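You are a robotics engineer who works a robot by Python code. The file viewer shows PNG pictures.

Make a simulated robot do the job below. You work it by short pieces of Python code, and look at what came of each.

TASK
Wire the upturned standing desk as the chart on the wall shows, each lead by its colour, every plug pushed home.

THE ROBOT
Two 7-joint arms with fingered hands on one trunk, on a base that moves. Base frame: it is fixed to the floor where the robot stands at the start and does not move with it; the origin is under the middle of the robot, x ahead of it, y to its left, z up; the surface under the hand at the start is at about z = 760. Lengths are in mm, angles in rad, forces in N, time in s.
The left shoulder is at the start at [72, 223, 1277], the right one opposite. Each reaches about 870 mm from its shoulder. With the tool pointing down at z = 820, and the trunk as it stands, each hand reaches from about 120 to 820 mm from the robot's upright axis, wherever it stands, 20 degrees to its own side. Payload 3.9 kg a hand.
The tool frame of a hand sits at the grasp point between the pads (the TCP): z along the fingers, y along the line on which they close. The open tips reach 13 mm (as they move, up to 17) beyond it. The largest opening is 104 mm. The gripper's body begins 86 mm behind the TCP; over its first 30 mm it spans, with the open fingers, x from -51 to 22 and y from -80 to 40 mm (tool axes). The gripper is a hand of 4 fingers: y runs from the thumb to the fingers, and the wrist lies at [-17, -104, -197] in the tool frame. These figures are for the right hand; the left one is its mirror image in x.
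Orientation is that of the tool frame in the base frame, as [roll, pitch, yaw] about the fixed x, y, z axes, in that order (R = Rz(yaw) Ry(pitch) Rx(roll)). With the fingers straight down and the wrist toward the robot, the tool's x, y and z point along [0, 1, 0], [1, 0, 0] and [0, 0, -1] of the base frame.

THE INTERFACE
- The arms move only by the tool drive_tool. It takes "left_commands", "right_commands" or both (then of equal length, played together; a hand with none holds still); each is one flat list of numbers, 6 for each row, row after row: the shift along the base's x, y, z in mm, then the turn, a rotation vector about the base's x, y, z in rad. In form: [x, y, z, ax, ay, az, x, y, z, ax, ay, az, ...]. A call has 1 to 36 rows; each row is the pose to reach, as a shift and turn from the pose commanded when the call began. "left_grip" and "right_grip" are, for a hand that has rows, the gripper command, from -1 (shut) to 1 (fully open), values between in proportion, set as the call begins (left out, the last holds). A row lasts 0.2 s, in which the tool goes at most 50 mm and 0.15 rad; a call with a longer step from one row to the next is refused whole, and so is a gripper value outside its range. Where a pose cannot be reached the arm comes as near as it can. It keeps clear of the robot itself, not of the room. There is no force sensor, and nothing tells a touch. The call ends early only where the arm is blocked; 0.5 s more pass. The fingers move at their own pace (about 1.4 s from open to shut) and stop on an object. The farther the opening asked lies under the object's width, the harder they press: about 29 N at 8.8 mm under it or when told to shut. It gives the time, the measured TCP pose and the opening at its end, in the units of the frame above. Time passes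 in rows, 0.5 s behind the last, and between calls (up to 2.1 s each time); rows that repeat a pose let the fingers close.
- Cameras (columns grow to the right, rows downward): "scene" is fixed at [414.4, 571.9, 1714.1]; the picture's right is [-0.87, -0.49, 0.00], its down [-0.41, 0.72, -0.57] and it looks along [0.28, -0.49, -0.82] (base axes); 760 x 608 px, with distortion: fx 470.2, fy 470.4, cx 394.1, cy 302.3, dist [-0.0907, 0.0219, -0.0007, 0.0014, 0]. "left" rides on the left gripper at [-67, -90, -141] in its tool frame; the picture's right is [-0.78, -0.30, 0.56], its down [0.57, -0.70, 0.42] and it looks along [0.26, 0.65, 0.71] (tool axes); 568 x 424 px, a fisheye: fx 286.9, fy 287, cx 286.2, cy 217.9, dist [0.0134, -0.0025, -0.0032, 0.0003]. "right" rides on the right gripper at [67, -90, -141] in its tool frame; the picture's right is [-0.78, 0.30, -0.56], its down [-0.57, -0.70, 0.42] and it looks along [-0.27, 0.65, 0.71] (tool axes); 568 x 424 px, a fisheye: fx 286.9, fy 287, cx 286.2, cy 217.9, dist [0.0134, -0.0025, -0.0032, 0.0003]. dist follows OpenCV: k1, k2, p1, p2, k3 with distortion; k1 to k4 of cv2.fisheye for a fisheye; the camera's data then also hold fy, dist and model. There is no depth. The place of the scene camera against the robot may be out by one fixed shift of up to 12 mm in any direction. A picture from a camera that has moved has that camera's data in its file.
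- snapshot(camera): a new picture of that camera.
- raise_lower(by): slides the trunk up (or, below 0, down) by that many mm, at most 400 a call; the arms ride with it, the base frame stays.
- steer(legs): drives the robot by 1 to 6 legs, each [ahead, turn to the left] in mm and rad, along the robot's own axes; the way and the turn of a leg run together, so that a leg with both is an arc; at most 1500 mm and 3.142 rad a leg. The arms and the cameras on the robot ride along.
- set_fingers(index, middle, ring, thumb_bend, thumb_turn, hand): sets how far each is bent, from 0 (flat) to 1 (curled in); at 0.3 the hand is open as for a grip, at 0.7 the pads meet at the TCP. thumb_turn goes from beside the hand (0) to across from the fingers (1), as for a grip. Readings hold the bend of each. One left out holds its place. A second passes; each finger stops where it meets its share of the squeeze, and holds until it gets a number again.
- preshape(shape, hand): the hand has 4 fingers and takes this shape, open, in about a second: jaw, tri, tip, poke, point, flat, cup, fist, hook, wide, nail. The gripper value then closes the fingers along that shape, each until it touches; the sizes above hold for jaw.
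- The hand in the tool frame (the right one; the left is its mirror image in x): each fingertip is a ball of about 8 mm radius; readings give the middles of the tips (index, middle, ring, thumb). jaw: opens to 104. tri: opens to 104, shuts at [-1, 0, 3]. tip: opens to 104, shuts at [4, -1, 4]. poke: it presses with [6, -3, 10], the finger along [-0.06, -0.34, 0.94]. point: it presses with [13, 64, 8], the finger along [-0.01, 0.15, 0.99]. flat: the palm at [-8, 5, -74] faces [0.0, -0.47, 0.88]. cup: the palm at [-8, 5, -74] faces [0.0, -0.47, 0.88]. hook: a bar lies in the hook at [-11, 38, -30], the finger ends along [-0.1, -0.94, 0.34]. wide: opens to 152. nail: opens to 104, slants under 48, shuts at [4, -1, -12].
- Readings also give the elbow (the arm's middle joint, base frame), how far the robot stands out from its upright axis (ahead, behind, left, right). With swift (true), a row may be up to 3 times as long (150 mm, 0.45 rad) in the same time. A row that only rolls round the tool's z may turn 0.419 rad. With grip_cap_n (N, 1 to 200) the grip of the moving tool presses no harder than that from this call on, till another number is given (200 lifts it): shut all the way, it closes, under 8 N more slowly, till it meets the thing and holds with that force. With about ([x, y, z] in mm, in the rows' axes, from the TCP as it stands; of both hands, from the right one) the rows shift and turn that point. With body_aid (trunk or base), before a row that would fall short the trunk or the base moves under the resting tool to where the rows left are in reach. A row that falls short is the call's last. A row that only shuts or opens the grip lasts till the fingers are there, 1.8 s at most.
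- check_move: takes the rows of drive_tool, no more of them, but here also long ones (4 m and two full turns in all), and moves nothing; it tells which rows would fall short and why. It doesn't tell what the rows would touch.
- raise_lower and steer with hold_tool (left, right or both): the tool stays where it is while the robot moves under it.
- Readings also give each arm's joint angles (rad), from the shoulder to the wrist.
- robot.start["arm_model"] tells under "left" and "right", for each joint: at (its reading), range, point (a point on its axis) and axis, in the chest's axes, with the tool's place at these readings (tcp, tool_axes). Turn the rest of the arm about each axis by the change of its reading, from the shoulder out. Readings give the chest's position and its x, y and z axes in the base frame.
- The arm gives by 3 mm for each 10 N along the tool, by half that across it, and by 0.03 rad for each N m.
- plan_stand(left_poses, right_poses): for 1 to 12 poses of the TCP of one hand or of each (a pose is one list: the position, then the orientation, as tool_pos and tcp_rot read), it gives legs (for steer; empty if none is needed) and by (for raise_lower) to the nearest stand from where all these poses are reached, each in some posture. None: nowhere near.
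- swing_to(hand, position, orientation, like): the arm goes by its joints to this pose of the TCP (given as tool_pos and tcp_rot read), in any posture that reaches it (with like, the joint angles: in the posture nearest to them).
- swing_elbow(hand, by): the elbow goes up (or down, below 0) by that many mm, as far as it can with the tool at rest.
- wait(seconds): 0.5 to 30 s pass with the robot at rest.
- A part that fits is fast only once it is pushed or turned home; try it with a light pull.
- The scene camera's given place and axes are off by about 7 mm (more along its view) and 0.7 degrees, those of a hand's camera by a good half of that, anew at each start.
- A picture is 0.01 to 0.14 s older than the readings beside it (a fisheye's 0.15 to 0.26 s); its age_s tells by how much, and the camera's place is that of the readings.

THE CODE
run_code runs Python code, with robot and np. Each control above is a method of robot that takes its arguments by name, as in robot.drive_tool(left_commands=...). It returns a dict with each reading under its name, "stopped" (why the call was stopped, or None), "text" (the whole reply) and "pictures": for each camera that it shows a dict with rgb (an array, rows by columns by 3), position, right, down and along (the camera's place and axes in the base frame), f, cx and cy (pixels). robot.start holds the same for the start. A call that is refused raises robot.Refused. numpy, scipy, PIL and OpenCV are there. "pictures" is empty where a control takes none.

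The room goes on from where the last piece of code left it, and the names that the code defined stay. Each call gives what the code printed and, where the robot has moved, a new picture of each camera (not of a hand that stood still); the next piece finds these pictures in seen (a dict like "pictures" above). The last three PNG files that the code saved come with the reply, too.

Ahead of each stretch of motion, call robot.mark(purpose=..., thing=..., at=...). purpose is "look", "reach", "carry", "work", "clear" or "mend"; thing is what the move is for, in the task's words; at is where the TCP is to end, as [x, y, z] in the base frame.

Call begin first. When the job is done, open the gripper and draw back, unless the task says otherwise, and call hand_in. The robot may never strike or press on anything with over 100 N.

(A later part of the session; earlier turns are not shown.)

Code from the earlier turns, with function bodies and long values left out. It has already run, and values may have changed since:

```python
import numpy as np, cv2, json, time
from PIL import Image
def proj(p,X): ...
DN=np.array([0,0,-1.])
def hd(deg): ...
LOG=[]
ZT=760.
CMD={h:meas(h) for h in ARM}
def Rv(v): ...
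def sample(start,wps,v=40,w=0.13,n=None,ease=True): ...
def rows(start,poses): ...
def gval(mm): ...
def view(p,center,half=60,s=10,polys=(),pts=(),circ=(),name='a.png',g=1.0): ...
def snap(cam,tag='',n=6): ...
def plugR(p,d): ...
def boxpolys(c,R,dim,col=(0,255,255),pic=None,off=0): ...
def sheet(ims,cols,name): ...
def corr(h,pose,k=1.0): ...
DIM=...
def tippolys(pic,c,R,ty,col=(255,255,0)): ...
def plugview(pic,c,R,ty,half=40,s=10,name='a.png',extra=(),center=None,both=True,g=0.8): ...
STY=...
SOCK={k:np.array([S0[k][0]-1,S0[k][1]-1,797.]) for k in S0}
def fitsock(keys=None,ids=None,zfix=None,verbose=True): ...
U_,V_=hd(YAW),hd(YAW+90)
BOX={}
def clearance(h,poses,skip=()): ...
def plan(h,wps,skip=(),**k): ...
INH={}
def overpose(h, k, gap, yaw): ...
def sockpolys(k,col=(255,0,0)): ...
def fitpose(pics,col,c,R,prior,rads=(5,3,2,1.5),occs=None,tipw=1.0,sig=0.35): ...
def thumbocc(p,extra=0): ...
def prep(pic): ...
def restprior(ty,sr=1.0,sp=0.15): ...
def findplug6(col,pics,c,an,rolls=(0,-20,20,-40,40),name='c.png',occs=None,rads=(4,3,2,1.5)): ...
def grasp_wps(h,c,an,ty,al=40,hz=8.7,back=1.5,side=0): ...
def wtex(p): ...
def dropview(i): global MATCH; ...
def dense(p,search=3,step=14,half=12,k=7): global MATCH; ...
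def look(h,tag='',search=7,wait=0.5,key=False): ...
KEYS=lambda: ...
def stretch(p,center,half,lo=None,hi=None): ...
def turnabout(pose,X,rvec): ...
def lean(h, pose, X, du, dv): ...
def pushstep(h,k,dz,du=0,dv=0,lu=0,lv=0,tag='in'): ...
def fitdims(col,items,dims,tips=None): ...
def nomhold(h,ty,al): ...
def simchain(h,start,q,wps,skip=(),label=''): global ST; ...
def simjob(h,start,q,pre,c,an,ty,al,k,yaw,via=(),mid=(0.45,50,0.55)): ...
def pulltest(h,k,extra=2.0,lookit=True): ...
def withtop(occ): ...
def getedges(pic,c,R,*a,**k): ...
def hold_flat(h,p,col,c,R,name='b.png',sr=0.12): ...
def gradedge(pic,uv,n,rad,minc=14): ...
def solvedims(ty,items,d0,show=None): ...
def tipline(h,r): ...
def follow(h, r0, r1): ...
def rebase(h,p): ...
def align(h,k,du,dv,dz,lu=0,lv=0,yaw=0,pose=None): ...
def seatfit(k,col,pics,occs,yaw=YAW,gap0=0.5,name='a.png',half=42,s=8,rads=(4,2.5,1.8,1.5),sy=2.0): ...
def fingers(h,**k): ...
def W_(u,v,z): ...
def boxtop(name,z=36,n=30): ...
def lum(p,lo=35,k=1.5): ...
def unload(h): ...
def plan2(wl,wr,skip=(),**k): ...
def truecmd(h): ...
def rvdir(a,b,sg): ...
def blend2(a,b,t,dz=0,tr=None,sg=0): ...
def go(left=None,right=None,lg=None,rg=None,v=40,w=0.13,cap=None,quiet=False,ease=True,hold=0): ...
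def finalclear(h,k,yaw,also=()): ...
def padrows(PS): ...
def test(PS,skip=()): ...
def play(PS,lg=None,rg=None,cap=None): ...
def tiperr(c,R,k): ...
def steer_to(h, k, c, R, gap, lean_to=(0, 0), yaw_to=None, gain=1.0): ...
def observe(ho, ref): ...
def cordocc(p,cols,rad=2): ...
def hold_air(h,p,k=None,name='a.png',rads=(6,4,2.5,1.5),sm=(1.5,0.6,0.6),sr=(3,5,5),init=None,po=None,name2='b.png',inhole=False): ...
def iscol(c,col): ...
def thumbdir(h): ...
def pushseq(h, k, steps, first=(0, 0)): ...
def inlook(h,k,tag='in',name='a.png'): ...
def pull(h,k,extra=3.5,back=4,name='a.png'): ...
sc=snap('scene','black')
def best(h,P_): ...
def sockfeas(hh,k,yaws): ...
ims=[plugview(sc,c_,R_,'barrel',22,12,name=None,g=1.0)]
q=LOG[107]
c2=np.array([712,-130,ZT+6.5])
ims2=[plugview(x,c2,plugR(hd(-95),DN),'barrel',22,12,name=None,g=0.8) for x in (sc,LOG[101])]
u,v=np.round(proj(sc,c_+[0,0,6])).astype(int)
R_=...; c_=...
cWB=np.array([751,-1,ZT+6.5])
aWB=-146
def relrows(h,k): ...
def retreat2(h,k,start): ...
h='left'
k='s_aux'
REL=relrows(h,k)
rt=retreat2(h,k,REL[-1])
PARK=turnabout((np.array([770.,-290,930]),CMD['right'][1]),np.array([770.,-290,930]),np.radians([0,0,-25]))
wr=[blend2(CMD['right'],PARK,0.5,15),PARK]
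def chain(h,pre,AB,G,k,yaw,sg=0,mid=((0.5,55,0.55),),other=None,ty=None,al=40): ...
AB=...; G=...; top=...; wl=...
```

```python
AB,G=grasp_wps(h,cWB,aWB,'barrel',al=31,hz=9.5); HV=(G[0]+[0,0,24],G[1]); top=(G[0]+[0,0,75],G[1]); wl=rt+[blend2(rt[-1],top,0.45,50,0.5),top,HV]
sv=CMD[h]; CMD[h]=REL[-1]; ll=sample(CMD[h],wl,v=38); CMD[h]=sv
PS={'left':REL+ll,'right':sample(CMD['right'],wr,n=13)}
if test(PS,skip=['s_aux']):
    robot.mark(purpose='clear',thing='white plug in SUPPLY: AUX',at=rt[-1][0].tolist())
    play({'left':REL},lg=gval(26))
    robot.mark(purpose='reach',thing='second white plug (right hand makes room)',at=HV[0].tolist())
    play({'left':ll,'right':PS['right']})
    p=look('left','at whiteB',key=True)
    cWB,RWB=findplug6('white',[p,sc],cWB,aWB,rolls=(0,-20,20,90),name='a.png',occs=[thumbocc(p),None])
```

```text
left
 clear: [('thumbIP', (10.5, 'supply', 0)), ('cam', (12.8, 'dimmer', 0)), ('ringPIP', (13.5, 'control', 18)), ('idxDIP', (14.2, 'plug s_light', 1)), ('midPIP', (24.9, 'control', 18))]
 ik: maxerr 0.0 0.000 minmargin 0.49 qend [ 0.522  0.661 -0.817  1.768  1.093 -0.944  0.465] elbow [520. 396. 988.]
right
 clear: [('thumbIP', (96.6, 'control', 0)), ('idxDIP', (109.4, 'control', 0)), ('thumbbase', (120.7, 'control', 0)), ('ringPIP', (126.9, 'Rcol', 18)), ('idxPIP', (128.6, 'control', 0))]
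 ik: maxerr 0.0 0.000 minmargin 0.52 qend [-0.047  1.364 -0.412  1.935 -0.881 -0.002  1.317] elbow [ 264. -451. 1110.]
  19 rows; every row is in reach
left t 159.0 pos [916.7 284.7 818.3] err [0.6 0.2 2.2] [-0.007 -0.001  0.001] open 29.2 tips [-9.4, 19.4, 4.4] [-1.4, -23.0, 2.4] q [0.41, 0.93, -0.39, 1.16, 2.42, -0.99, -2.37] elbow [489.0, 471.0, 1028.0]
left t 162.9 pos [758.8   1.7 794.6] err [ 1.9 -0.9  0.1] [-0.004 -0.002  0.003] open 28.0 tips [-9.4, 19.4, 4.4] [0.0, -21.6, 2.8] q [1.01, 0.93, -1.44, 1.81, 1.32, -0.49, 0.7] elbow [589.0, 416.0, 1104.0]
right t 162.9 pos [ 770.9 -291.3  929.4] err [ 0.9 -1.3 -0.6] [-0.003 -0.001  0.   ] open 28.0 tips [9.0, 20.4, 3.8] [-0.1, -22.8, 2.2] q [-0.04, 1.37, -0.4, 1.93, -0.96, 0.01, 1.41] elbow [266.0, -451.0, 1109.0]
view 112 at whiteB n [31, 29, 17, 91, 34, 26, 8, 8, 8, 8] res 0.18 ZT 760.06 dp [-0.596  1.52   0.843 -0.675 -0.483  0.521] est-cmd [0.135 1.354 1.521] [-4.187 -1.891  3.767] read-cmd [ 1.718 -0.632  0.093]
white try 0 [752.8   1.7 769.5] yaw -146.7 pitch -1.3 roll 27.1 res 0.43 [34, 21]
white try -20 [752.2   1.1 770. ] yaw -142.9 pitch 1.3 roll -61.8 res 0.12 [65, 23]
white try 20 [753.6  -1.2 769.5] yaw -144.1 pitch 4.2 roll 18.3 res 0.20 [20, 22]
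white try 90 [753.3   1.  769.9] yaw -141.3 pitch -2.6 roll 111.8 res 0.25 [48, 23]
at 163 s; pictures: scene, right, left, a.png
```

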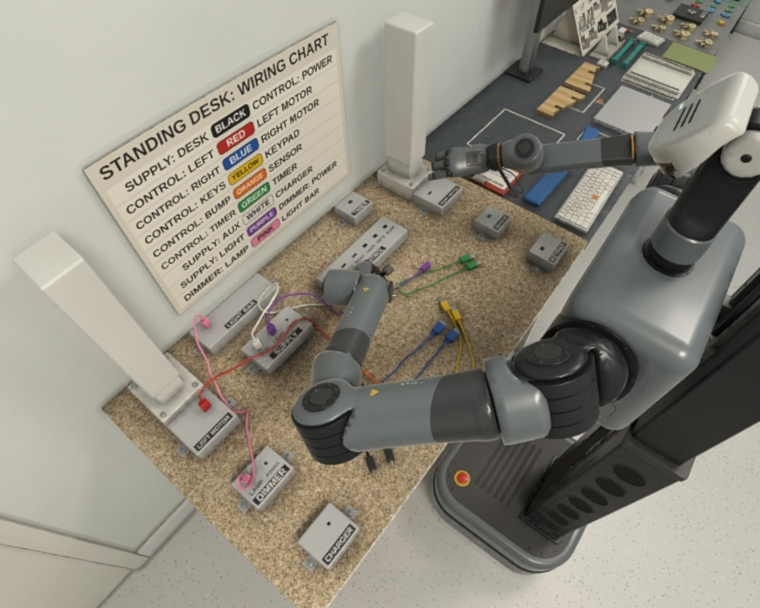

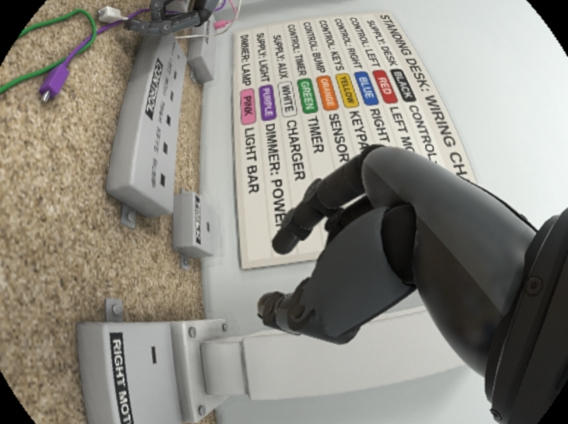

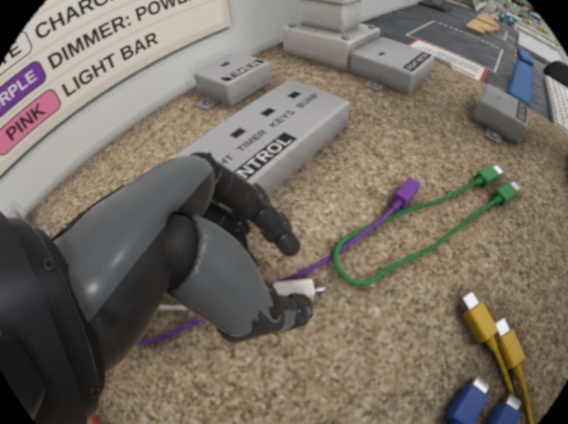

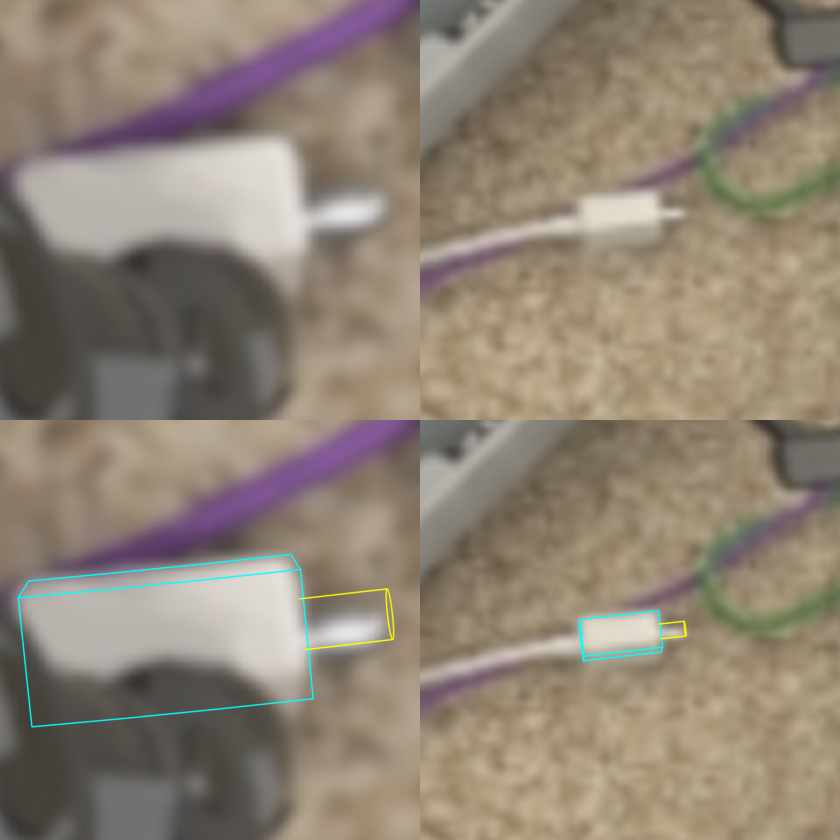

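```python
pr_=look('right','park',wait=0,key=True)
c0=np.array([752.5,0,ZT+8.5]); res=[]
def freeprior(c,R): return np.array([(c[2]-ZT-8.5)/3,R[2,0]/0.15])
for ro in (0,-20,20,-45,45,70,90,110):
    try: (c1,R1),inf=fitpose([p,pr_,sc,LOG[107]],'white',c0,plugR(hd(-145),DN)@Rv([np.radians(ro),0,0]),freeprior,rads=(3,2.5,2,1.5),tipw=0.4,occs=[thumbocc(p),None,None,None])
    except Exception as e: print(ro,e); continue
    res.append((c1,R1)); print(ro,c1.round(1),'yaw %.1f pitch %.1f roll %.1f'%(np.degrees(np.arctan2(R1[1,0],R1[0,0])),np.degrees(np.arcsin(R1[2,0])),np.degrees(np.arctan2(-R1[2,1],-R1[2,2]))),'res %.2f'%inf['res'],inf['n'])
c1,R1=res[0]
sheet([np.vstack(np.hsplit(plugview(q,c1,R1,'barrel',hf,420//(2*hf),name=None,g=1.3),2)) for q,hf in ((p,30),(pr_,21),(sc,15),(LOG[107],21))],4,'a.png')
```

```text
view 113 park n [78, 83, 14, 13, 13, 14, 71, 48, 46, 33] res 0.23 ZT 760.05 dp [-0.565  0.964  0.663 -0.205  0.546  0.497] est-cmd [ 0.422 -0.084  0.175] [-3.189 -0.384  0.9  ] read-cmd [ 0.9 -1.2 -0.7]
0 [751.6   2.5 768.9] yaw -144.5 pitch 4.0 roll 2.0 res 0.40 [44, 44, 23, 36]
-20 [752.8   1.4 769. ] yaw -142.6 pitch -1.2 roll -15.6 res 0.29 [33, 41, 21, 23]
20 [751.9   2.4 769.2] yaw -141.0 pitch -3.4 roll 8.8 res 0.27 [37, 45, 20, 37]
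-45 [752.9   1.2 769.7] yaw -141.7 pitch -1.8 roll -64.4 res 0.41 [40, 40, 23, 35]
45 [752.7   1.6 769.5] yaw -145.6 pitch -2.8 roll 5.5 res 0.30 [30, 47, 23, 36]
70 [752.2   1.9 768.8] yaw -142.2 pitch -0.1 roll 95.3 res 0.23 [42, 37, 22, 34]
90 [752.3   1.9 768.7] yaw -142.4 pitch 0.2 roll 95.0 res 0.26 [42, 47, 23, 35]
110 [752.3   1.9 768.7] yaw -142.3 pitch -0.3 roll 95.0 res 0.29 [42, 48, 23, 35]
at 163 s; pictures: a.png
```

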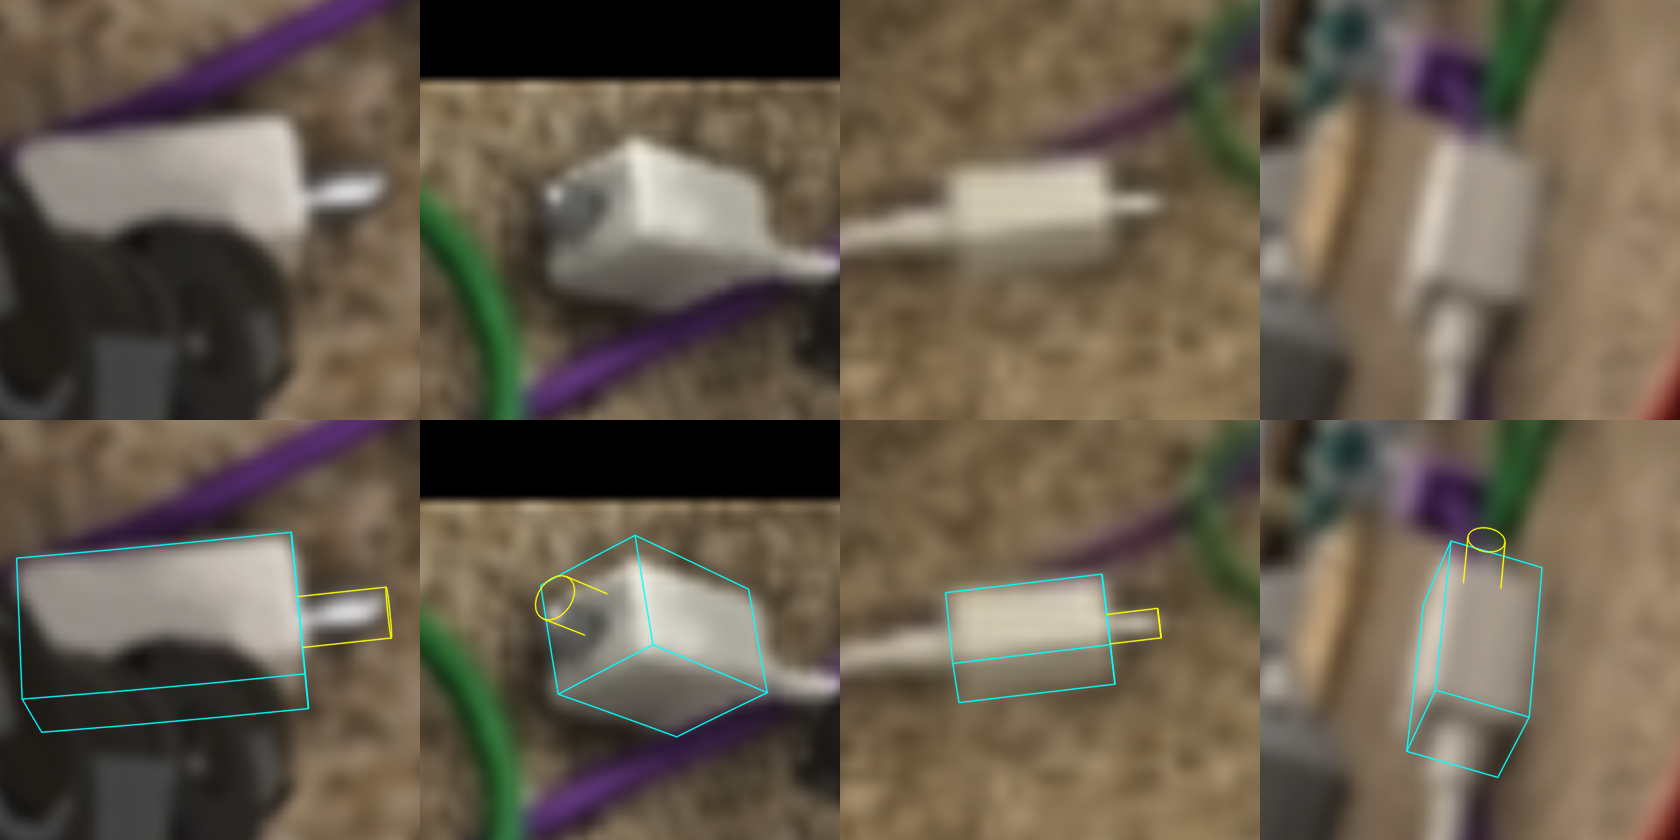

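```python
BAR=DIM['barrel'].copy(); print(BAR)
DIM['barrel']=BAR[[0,2,1]]
cWB=np.array([752.3,1.7,ZT+7.6]); aWB=-143.5
G=corr(h,grasp_wps(h,cWB,aWB,'barrel',al=31,hz=10.7)[1]); print(G[0]-CMD[h][0]); plan(h,[G],v=9)
robot.mark(purpose='reach',thing='second white plug',at=G[0].tolist())
r=go(left=[((G[0]*[1,1,0]+[0,0,CMD[h][0][2]-9]),G[1]),G],v=9)
if not r['bad']:
    go(left=[G],lg=-1.0,cap=25,hold=2)
    p=look(h,'closed whiteB')
    c,R=hold_flat(h,p,'white',cWB,plugR(hd(aWB),DN),name='a.png',sr=0.06)
```

```text
[27.6 14.8 12.9]
[  0.941   1.69  -24.377]
 clear: [('ringK', (9.2, 'control', 2)), ('idxDIP', (11.4, 'desk', 2)), ('ringPIP', (11.5, 'control', 0)), ('idxPIP', (13.6, 'control', 2)), ('midPIP', (18.6, 'desk', 2))]
 ik: maxerr 0.0 0.000 minmargin 0.72 qend [ 0.927  0.887 -1.412  1.769  1.191 -0.496  0.801] elbow [ 580.  414. 1083.]
  3 rows; every row is in reach
left t 164.3 pos [757.8   4.5 773.3] err [-0.   0.2  3.2] [-0.002 -0.002 -0.   ] open 28.1 tips [-9.4, 19.4, 4.4] [0.0, -21.6, 2.8] q [0.96, 0.89, -1.46, 1.77, 1.19, -0.46, 0.83] elbow [586.0, 414.0, 1094.0]
left t 166.0 pos [755.9   4.  774. ] err [-1.9 -0.3  3.9] [-0.001 -0.    -0.   ] open 3.1 tips [-6.6, 7.4, 3.9] [4.1, -10.8, 2.3] q [0.96, 0.89, -1.46, 1.77, 1.19, -0.46, 0.83] elbow [587.0, 415.0, 1095.0]
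view 114 closed whiteB n [210, 31, 30, 18, 87, 81, 5, 5, 5, 5] res 0.15 ZT 760.08 dp [ 0.535  0.736  0.165 -0.325  0.509  0.595] est-cmd [-1.615  0.076  4.428] [-1.23   0.139  0.337] read-cmd [-1.823 -0.522  4.169]
in hand [-0.413 -0.093  7.18 ] tips in plug frame [-1.536 -9.514 -3.509] [-1.059 11.951 -4.885]
 flat fit [753.149   1.716 768.627] yaw -159.3 tilt [-1.815 -8.42 ] res 0.12 [51] sd rot [0.8 0.9 0.5]
at 167 s; pictures: scene, left, a.png
```

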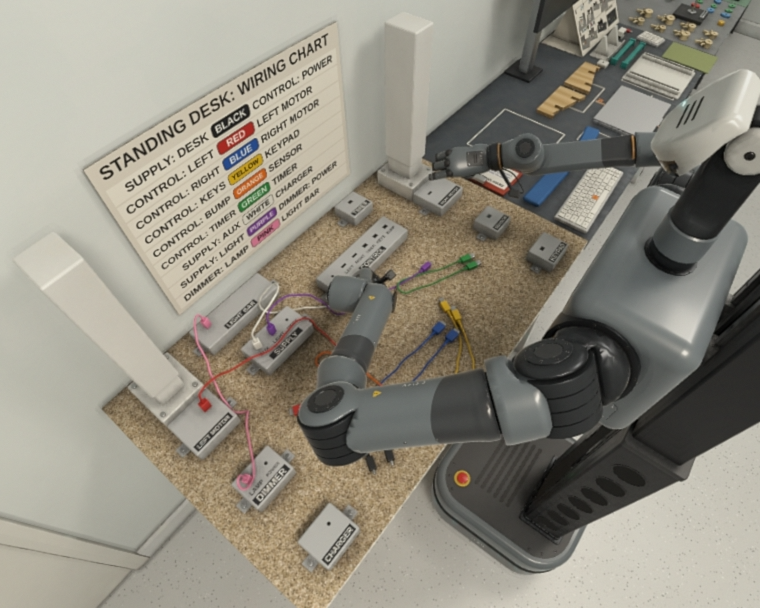

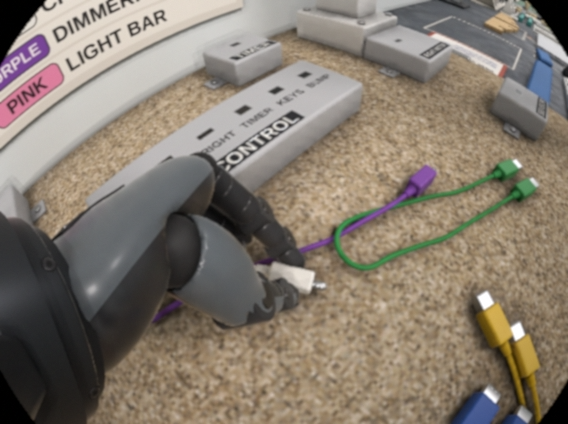

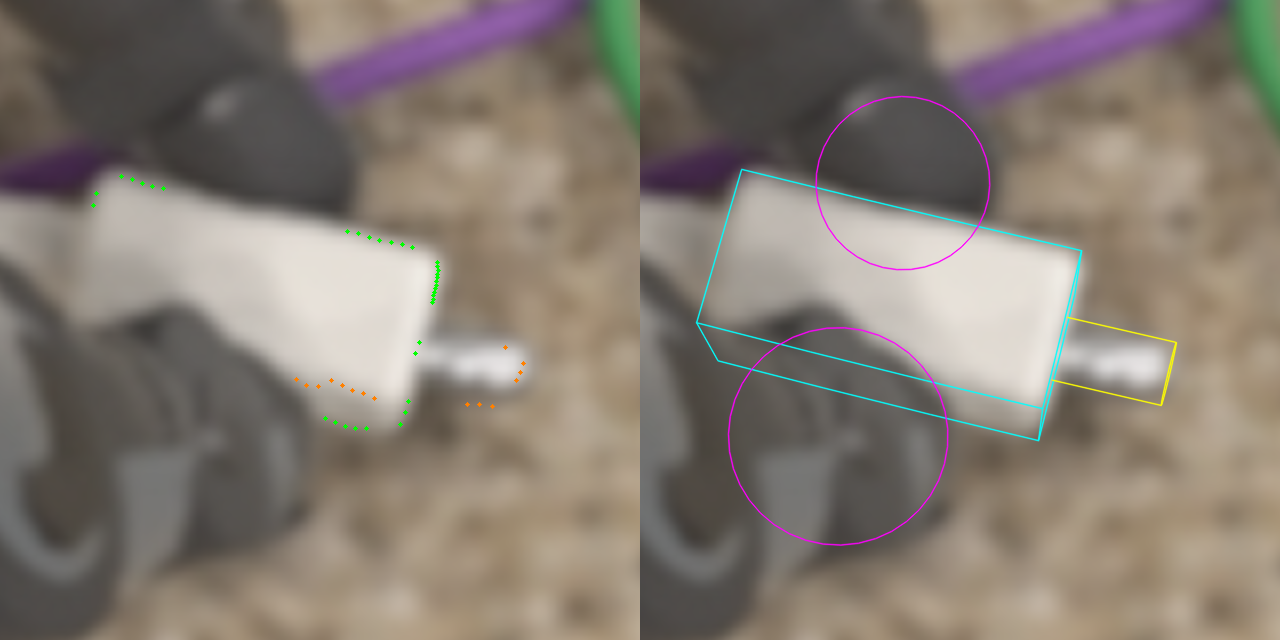

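```python
k='charger'; fitsock([k],ids=KEYS(),zfix=36); 
for yaw in (-40,-25,-10): finalclear(h,k,yaw)
def carrypath(h,k,yaw,gap=8,lift=45,mids=((0.5,55,0.55),),over=35,sg=0):
    H=overpose(h,k,gap,yaw); L=(CMD[h][0]+[0,0,lift],CMD[h][1]); H1=(H[0]+[0,0,over],H[1])
    print('turn',np.degrees(rvdir(L,H1,sg)@L[1]).round())
    return [L]+[blend2(L,H1,*m,sg) for m in mids]+[H1,H]
for yaw in (-35,-20):
    W=carrypath(h,k,yaw,mids=((0.3,120,0.35),(0.75,130,0.8))); PS={h:sample(CMD[h],W,v=42,w=0.14)}; test(PS)
```

```text
charger [578.298 507.047 796.083] h 36.00 [(0, 0.17), (20, 0.1)] [5.2 5.5]
left charger -40 [('thumbIP|charger', -0.2), ('thumbbase|charger', 13.2), ('idxDIP|charger', 23.9), ('palm|charger', 33.3)] cam [376. 710.] -3 | ik [(0.26, [0.08, 1.6, -1.53, 1.26, 0.46, 1.75, -0.48])]
left charger -25 [('thumbIP|charger', -0.2), ('thumbbase|charger', 12.2), ('idxDIP|charger', 23.9), ('thumbIP|desk', 35.8)] cam [346. 671.] -3 | ik [(0.42, [-0.66, 0.74, 0.32, 1.23, -0.61, 1.59, 0.25])]
left charger -10 [('thumbIP|charger', -0.2), ('thumbbase|charger', 22.0), ('idxDIP|charger', 23.9), ('thumbIP|desk', 35.8)] cam [328. 627.] -3 | ik [(0.48, [-0.01, 1.77, -1.6, 1.74, 0.96, 1.53, -0.74])]
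turn [-50.  54.  64.]
left
 clear: [('ringPIP', (14.0, 'control', 0)), ('thumbIP', (16.8, 'charger', 18)), ('idxPIP', (24.2, 'control', 0)), ('midPIP', (24.2, 'control', 0)), ('thumbbase', (26.0, 'charger', 18))]
 ik: maxerr 0.0 0.000 minmargin 0.03 qend [ 0.33   1.697 -1.874  1.409  0.594  1.725 -0.563] elbow [ 395.  557. 1193.]
  19 rows; every row is in reach
turn [-49.  61.  49.]
left
 clear: [('ringPIP', (14.0, 'control', 0)), ('thumbIP', (16.8, 'charger', 18)), ('idxPIP', (24.2, 'control', 0)), ('midPIP', (24.2, 'control', 0)), ('thumbbase', (28.9, 'charger', 18))]
 ik: maxerr 0.0 0.000 minmargin 0.03 qend [ 0.349  1.777 -1.959  1.644  0.817  1.614 -0.671] elbow [ 386.  557. 1215.]
  19 rows; left hand would fall short: row 8 (row 8: the arm can't take that pose from this posture; short by 25.0 mm and 0.07 rad; another posture of the arm reaches the last pose; with body_aid the robot looks for a place from which the rows are in reach)
left fingertips at the last pose, as now bent (base frame): [[571.0, 499.0, 829.0], [535.0, 536.0, 867.0], [541.0, 549.0, 882.0], [578.0, 520.0, 828.0]]
at 167 s; pictures: scene
```

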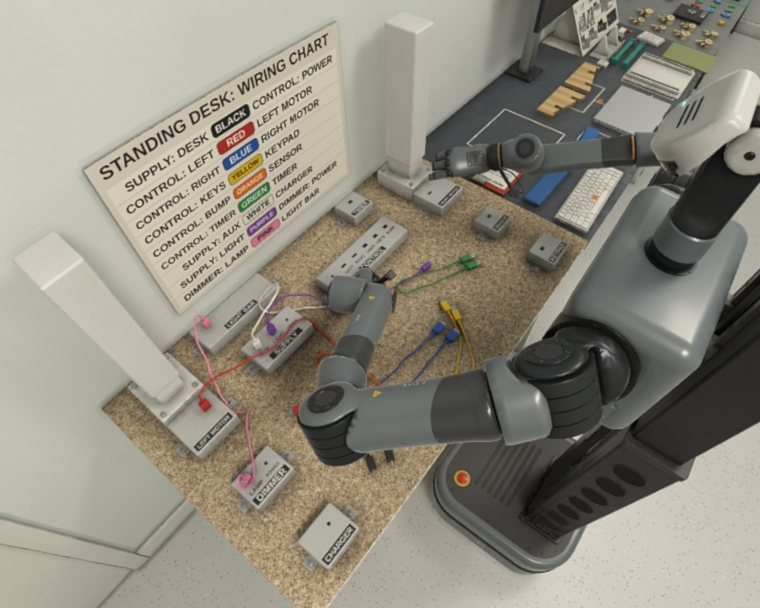

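```python
yawc=-30
W=carrypath(h,k,yawc,gap=60,over=0,mids=((0.3,110,0.35),(0.75,105,0.8)))[:-1]
PS={h:sample(CMD[h],W,v=42,w=0.14)}
Hf=overpose(h,k,-9,yawc); d_=hd(yawc); w_=hd(yawc+90)
Hf2=turnabout(Hf,SOCK[k],np.radians(-9)*d_); 
ok=test({h:PS[h]+[Hf,Hf2,turnabout(Hf2,SOCK[k]+[0,0,14],np.radians(15)*w_)]})
if ok:
    robot.mark(purpose='carry',thing='white plug to CHARGER',at=W[-1][0].tolist())
    play(PS)
    p=look(h,'high charger',key=True); fitsock([k],ids=KEYS(),zfix=36)
    c,R=hold_air(h,p,k,sr=(5,10,8),sm=(2,1,1))
```

```text
turn [-50.  57.  59.]
left
 clear: [('thumbIP', (-5.0, 'charger', 18)), ('thumbbase', (6.5, 'charger', 18)), ('ringPIP', (14.4, 'control', 0)), ('idxDIP', (23.9, 'charger', 17)), ('midPIP', (24.7, 'control', 0))]
 ik: maxerr 0.0 0.000 minmargin 0.03 qend [ 0.283  1.759 -1.785  1.496  0.605  1.531 -0.259] elbow [ 388.  557. 1209.]
  20 rows; every row is in reach
left t 173.2 pos [573.3 510.9 883. ] err [-0.1  0.4  0.1] [-0.002 -0.    -0.002] open 3.3 tips [-7.7, 9.9, 4.1] [-0.1, -11.9, 2.6] q [-0.65, 0.65, 0.82, 1.61, 2.4, -1.72, -2.3] elbow [202.0, 469.0, 1011.0]
view 115 high charger n [99, 76, 85, 74, 86, 23, 17, 20, 16, 16] res 0.42 ZT 760.09 dp [ 1.103  0.761  0.264  1.309  1.097 -0.777] est-cmd [0.55  1.399 0.217] [-2.004  1.141 -3.322] read-cmd [-0.122  0.39   0.123]
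charger [578.186 506.861 796.099] h 36.01 [(0, 0.12), (20, 0.18), (115, 0.49)] [5.2 5.5]
 own res 0.18 [52] turn in hand [ -6.7   1.9 -12.1] slip [ 1.08 -0.48  0.15] sd tip [0.09 0.26 0.86] sd rot [1.1 1.3 0.6]
    tip-socket: u -2.40 v -3.21 up 60.07 gap under body 69.07 lean u -5.8 v -10.8 deg yaw-desk -16.2
at 175 s; pictures: scene, left, a.png
```

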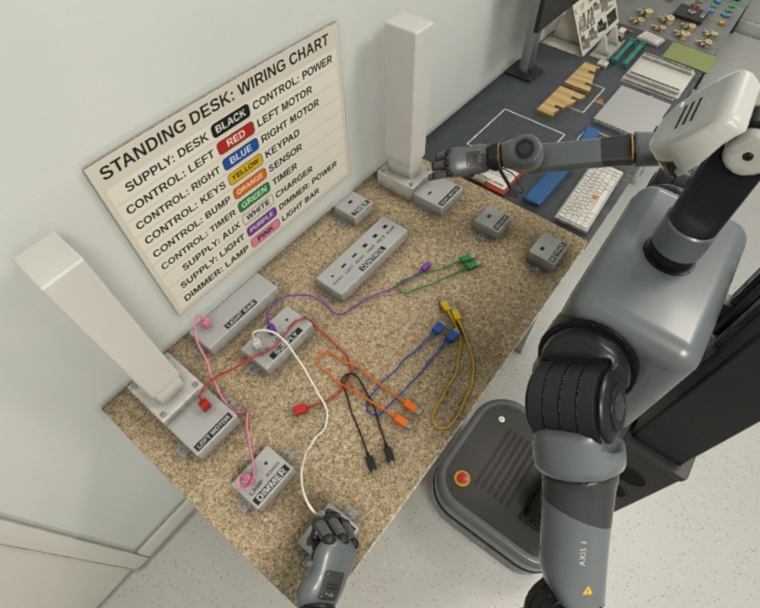

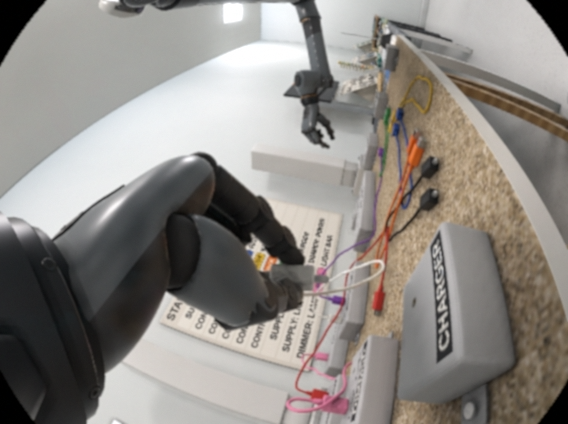

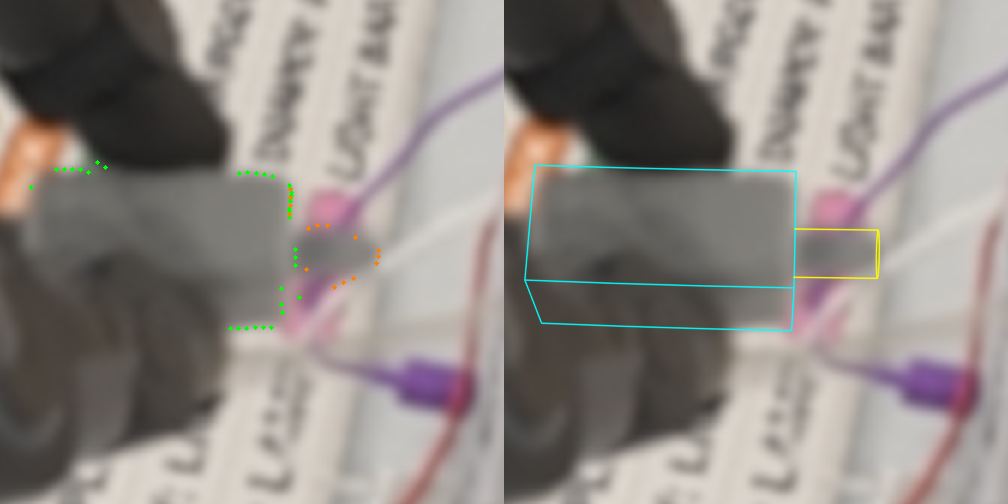

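```python
rebase(h,p); p115=p
A=steer_to(h,k,c,R,6.0,(0,0)); plan(h,[A],v=14,w=0.07)
go(left=[A],v=14,w=0.07)
p=look(h,'over charger')
c,R=hold_air(h,p,k,sr=(3,5,5),sm=(1.5,0.7,0.7),name=None)
Image.fromarray(np.hstack([view(p,SOCK[k]+[0,0,10],60,6,name=None,g=0.7)[0],view(p,SOCK[k]+[0,0,10],60,6,polys=boxpolys(c,R,DIM['barrel'],pic=p)+tippolys(p,c,R,'barrel')+sockpolys(k)+boxtop('charger'),name=None,g=0.7)[0]])).save('a.png')
print('cam over box',p['position'][2]-ZT-36)
```

```text
pinch in plug frame [-0.213  0.741 -4.048]
 clear: [('thumbIP', (21.0, 'charger', 5)), ('thumbbase', (30.2, 'charger', 5)), ('idxDIP', (33.2, 'charger', 5)), ('idxPIP', (46.3, 'charger', 5)), ('palm', (53.9, 'charger', 5))]
 ik: maxerr 0.0 0.000 minmargin 0.21 qend [-0.537  0.468  0.869  1.634  2.112 -1.795 -2.485] elbow [217. 429. 964.]
  6 rows; every row is in reach
left t 177.1 pos [571.9 510.2 828.4] err [-0.9  1.6 -1. ] [-0.     0.005 -0.006] open 3.7 tips [-6.8, 8.1, 4.3] [5.6, -10.9, 1.8] q [-0.63, 0.58, 0.77, 1.61, 2.23, -1.7, -2.56] elbow [203.0, 453.0, 990.0]
view 116 over charger n [55, 48, 29, 22, 23, 24, 21, 22, 23, 23] res 0.41 ZT 760.08 dp [ 0.494  0.12   0.544  1.218 -0.392  0.18 ] est-cmd [0.053 1.321 0.018] [ 0.43   6.329 -5.832] read-cmd [-0.908  1.588 -0.884]
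 own res 0.24 [51] turn in hand [ 6.2 -0.1 11.7] slip [-0.86  0.44  0.27] sd tip [0.12 0.31 1.03] sd rot [0.7 2.3 0.8]
    tip-socket: u 1.45 v 5.03 up 7.27 gap under body 16.27 lean u 3.6 v 10.9 deg yaw-desk -22.2
cam over box 17.484031055902165
at 178 s; pictures: scene, left, a.png
```

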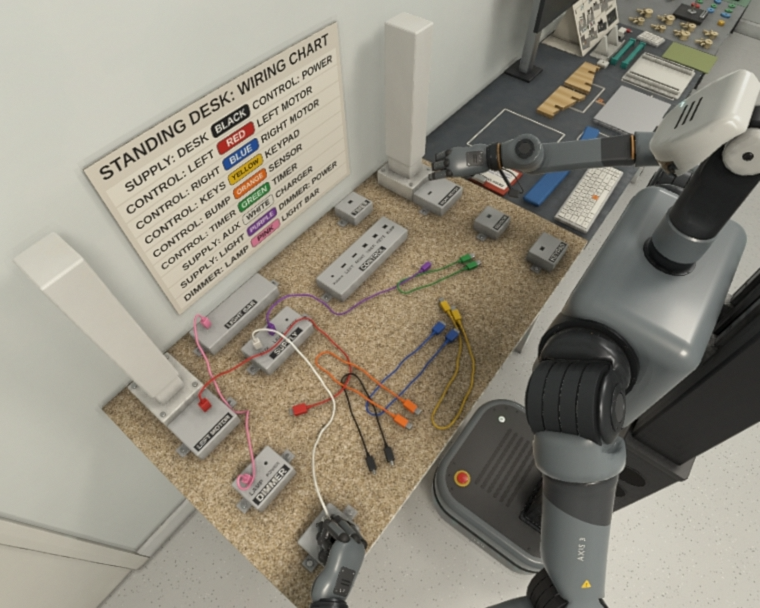

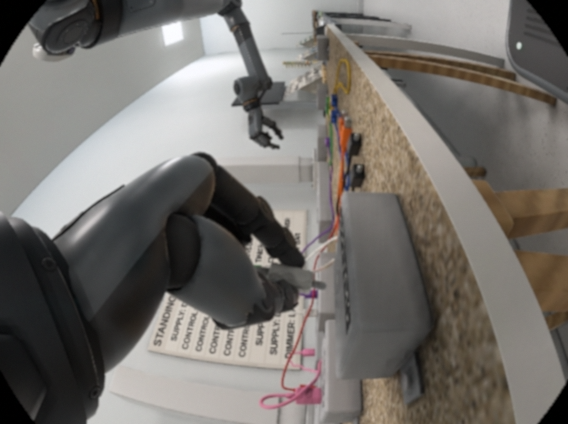

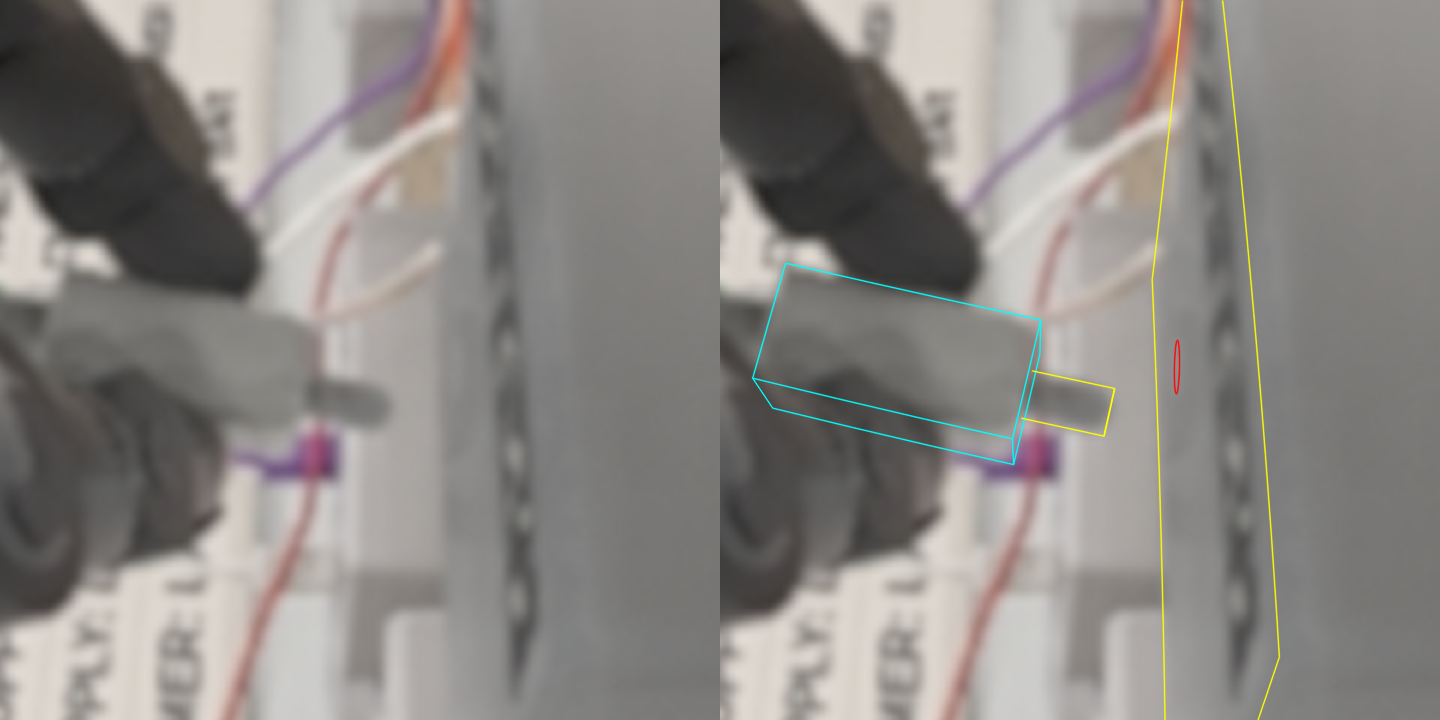

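```python
rebase(h,p); d,w=thumbdir(h); lt=(-5*d@U_,-5*d@V_)
A=steer_to(h,k,c,R,2.8,lt); plan(h,[A],v=4,w=0.06)
go(left=[A],v=4,w=0.06)
p=look(h,'at charger')
c,R=hold_air(h,p,k,sr=(3,3,5),sm=(1.5,0.6,0.6),name=None)
def sockview(p,c,R,k,box,half=50,s=6,name='a.png',g=0.7):
    ty=STY[k]; X=SOCK[k]+[0,0,10]
    Image.fromarray(np.hstack([view(p,X,half,s,name=None,g=g)[0],view(p,X,half,s,polys=boxpolys(c,R,DIM[ty],pic=p)+tippolys(p,c,R,ty)+sockpolys(k)+boxtop(box),name=None,g=g)[0]])).save(name)
    print('cam over box %.1f'%(p['position'][2]-ZT-36))
sockview(p,c,R,k,'charger')
```

```text
pinch in plug frame [-1.078  1.181 -3.773]
 clear: [('thumbIP', (13.6, 'charger', 4)), ('thumbbase', (23.9, 'charger', 4)), ('idxDIP', (33.6, 'charger', 0)), ('idxPIP', (47.3, 'charger', 0)), ('palm', (49.8, 'charger', 4))]
 ik: maxerr 0.0 0.000 minmargin 0.21 qend [-0.52   0.54   0.818  1.544  2.179 -1.8   -2.316] elbow [227. 445. 972.]
  5 rows; every row is in reach
left t 179.1 pos [574.2 508.5 827.3] err [-0.9  1.   1.5] [ 0.004 -0.002 -0.007] open 2.4 tips [-6.8, 8.1, 4.3] [4.9, -11.4, 2.7] q [-0.59, 0.63, 0.73, 1.53, 2.28, -1.72, -2.38] elbow [218.0, 467.0, 993.0]
view 117 at charger n [63, 51, 36, 34, 28, 33, 9, 11, 13, 13] res 0.34 ZT 760.07 dp [ 0.685 -0.188  0.331  0.624  1.541 -1.115] est-cmd [-0.33   0.515  1.004] [-0.071  6.262 -5.436] read-cmd [-0.953  1.017  1.238]
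 own res 0.23 [49] turn in hand [-0.9 -0.7 -2. ] slip [ 0.12 -0.39  0.05] sd tip [0.1  0.19 0.68] sd rot [0.8 1.6 0.5]
    tip-socket: u -0.38 v -1.74 up 3.31 gap under body 12.31 lean u -4.8 v -0.2 deg yaw-desk -21.8
cam over box 19.4
at 180 s; pictures: scene, left, a.png
```

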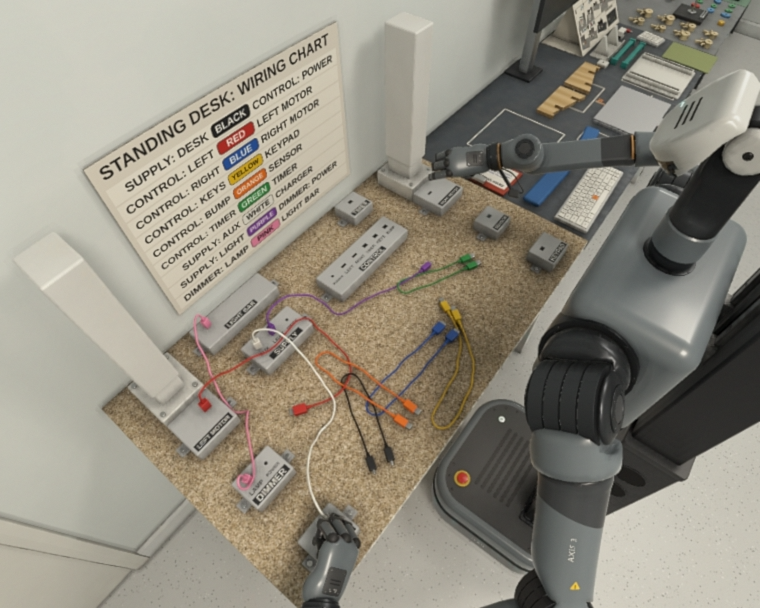

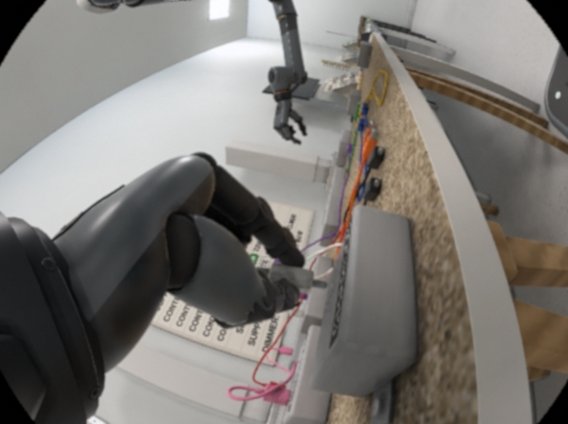

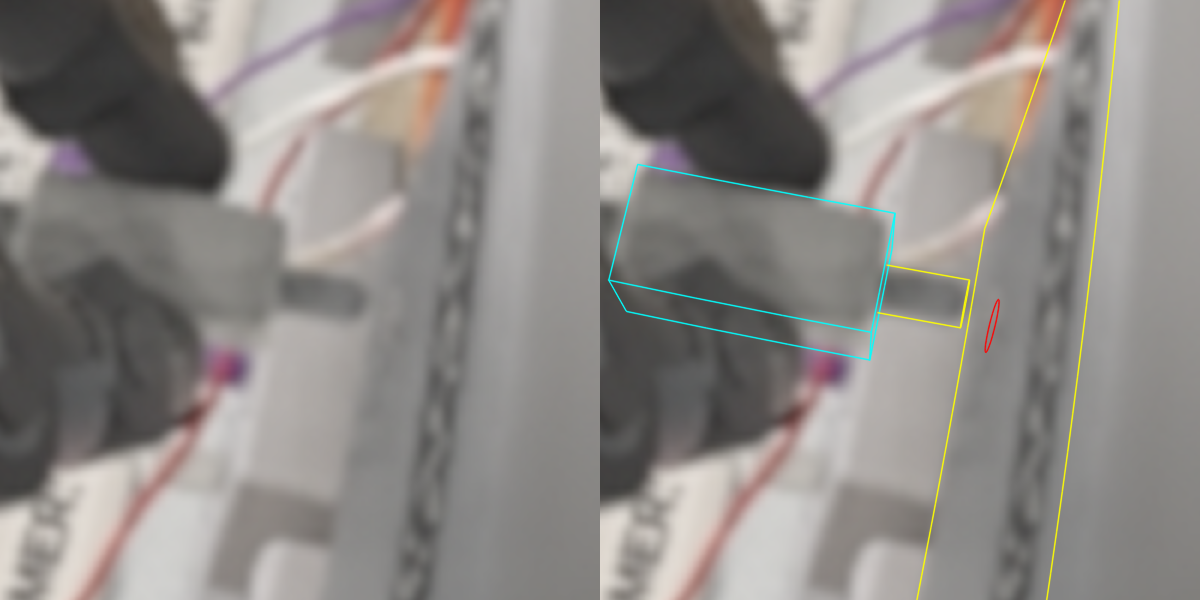

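```python
q=snap(h,'avg',n=25)
for kk in ('position','right','down','along'): q[kk]=p[kk]
def enh(q,X,half,s,polys=(),sig=6,k=7):
    g=q['rgb'].astype(np.float32).mean(-1); u,v=np.round(proj(q,X)).astype(int); m=np.median(g[v-6:v+7,u-2:u+3])
    qq=dict(q); qq['rgb']=np.repeat(np.clip(128+(g-m)*k,0,255)[...,None],3,-1).astype(np.uint8)
    return view(qq,X,half,s,polys=polys,name=None)[0]
ims=[]
for qq in (q,LOG[116],p115):
    ims+= [enh(qq,SOCK[k],18,14,k=7 if qq is not p115 else 3)]
for qq in (q,LOG[116],p115):
    ims+= [enh(qq,SOCK[k],18,14,polys=sockpolys(k),k=7 if qq is not p115 else 3)]
sheet(ims,3,'a.png')
# top of the box seen from the three places, rectified
def rect(qq,box,z=36,s=5,m=4):
    u0,u1,v0,v1,_=BOX[box]; us=np.arange(u1+m,u0-m,-1/s); vs=np.arange(v1+m,v0-m,-1/s); Uu,Vv=np.meshgrid(us,vs,indexing='ij')
    X=Uu[...,None]*U_+Vv[...,None]*V_+np.array([0,0,ZT+z]); uv=proj(qq,X).astype(np.float32); return cv2.remap(qq['rgb'],uv[...,0],uv[...,1],cv2.INTER_CUBIC)
sheet([rect(x,'charger') for x in (LOG[0],p115,LOG[116],q)],2,'b.png')
```

```text
at 180 s; pictures: a.png, b.png
```

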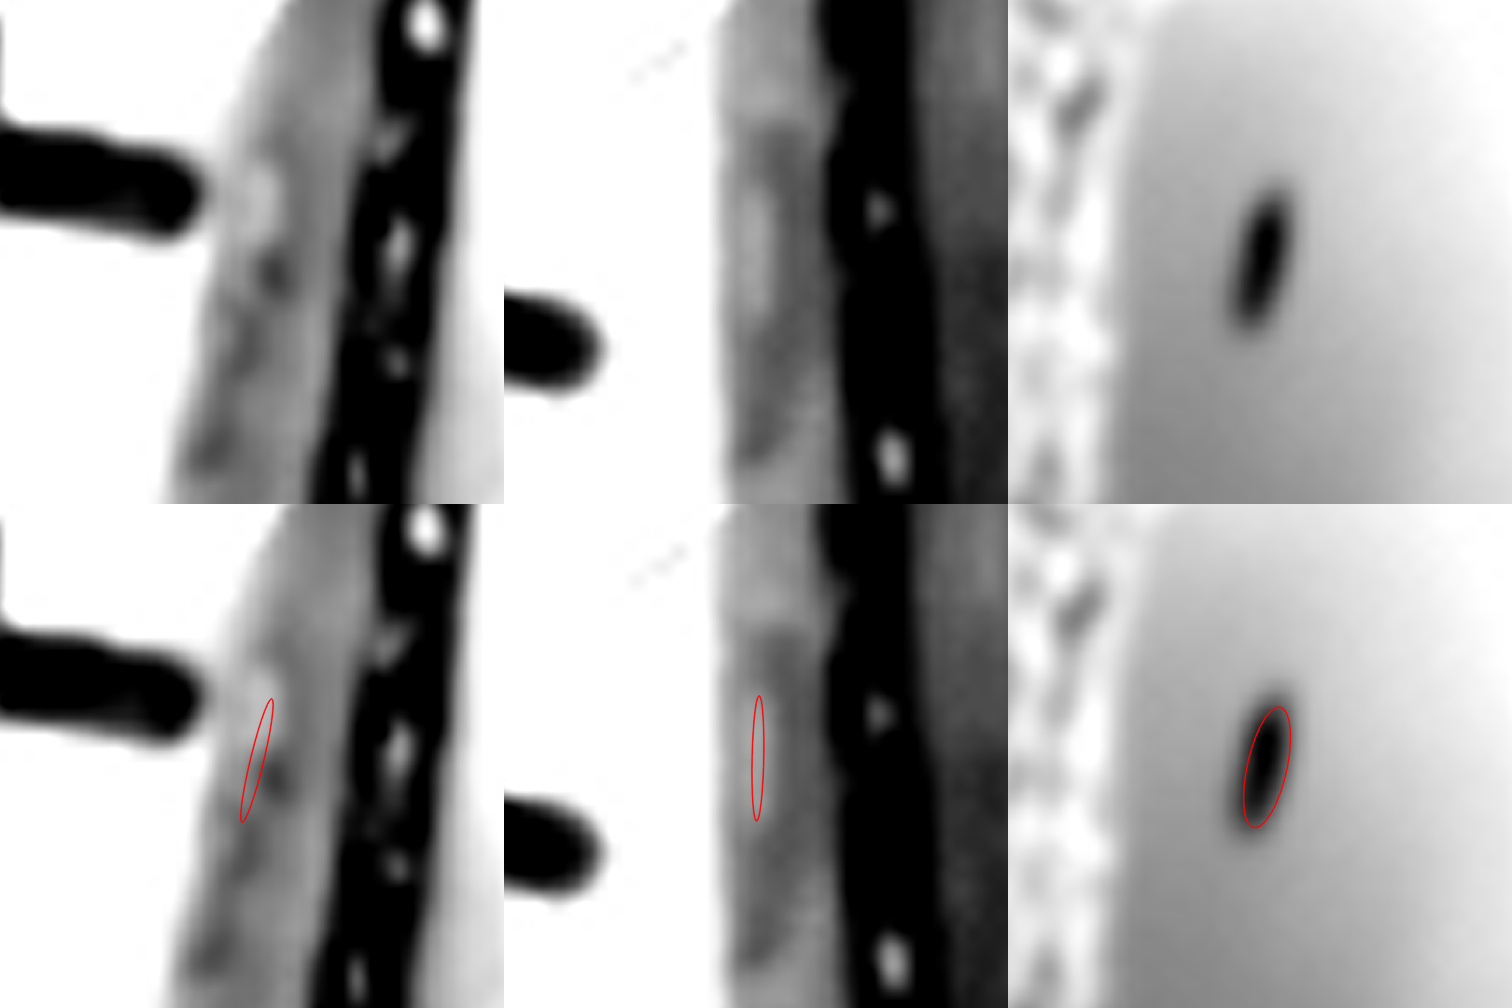

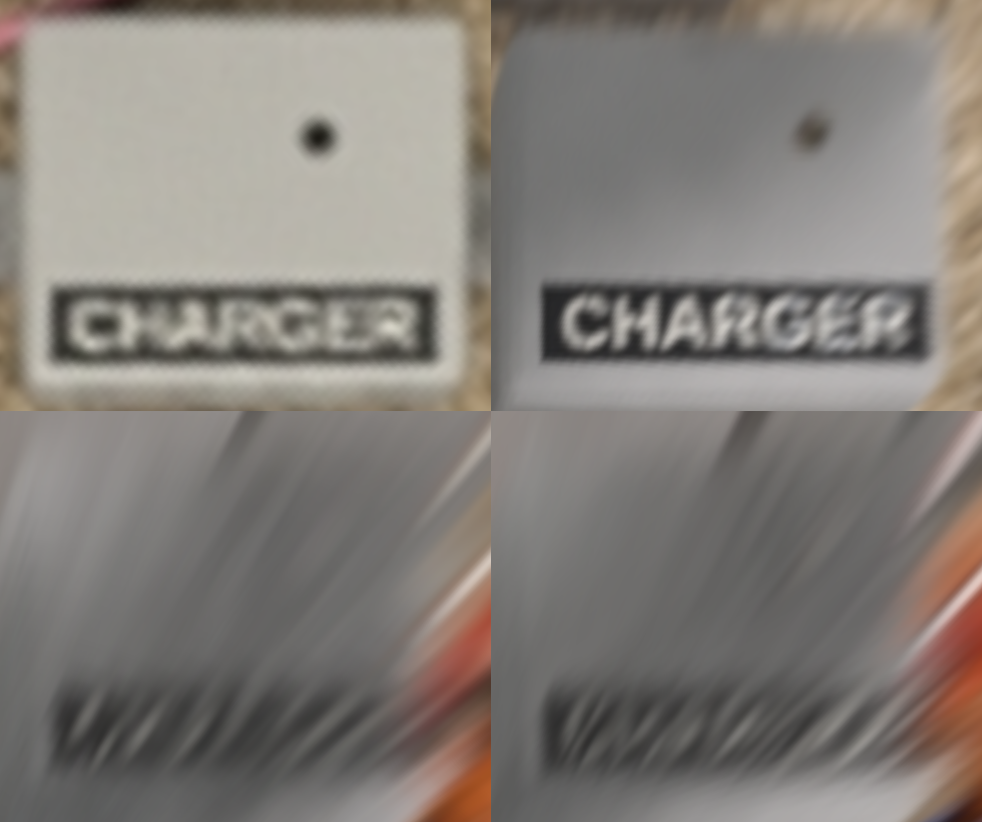

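```python
rebase(h,p)
A=steer_to(h,k,c,R,1.3,(-4.5,0.5))
go(left=[A],v=2,w=0.04)
p=look(h,'at charger')
c,R=hold_air(h,p,k,sr=(3,3,4),sm=(1.5,0.6,0.6),name=None); sockview(p,c,R,k,'charger',40,6)
```

```text
pinch in plug frame [-0.962  0.791 -3.72 ]
left t 180.4 pos [574.  509.7 824.2] err [-1.5  0.8  0.4] [-0.008  0.005 -0.007] open 2.0 tips [-6.8, 8.1, 4.3] [4.9, -11.4, 2.7] q [-0.58, 0.64, 0.73, 1.52, 2.28, -1.73, -2.39] elbow [219.0, 467.0, 995.0]
view 119 at charger n [60, 50, 33, 25, 30, 30, 10, 12, 14, 14] res 0.33 ZT 760.04 dp [ 1.4   -0.382  0.274 -0.817  0.739  0.138] est-cmd [-0.081  0.518  1.227] [-7.78   5.302 -5.87 ] read-cmd [-1.388  0.749  0.637]
 own res 0.19 [49] turn in hand [-0.7 -0.2  0. ] slip [ 0.17 -0.   -0.2 ] sd tip [0.08 0.17 0.59] sd rot [0.8 1.1 0.4]
    tip-socket: u 0.60 v -0.23 up 1.71 gap under body 10.71 lean u -4.2 v 0.0 deg yaw-desk -21.1
cam over box 17.1
at 181 s; pictures: scene, a.png
```

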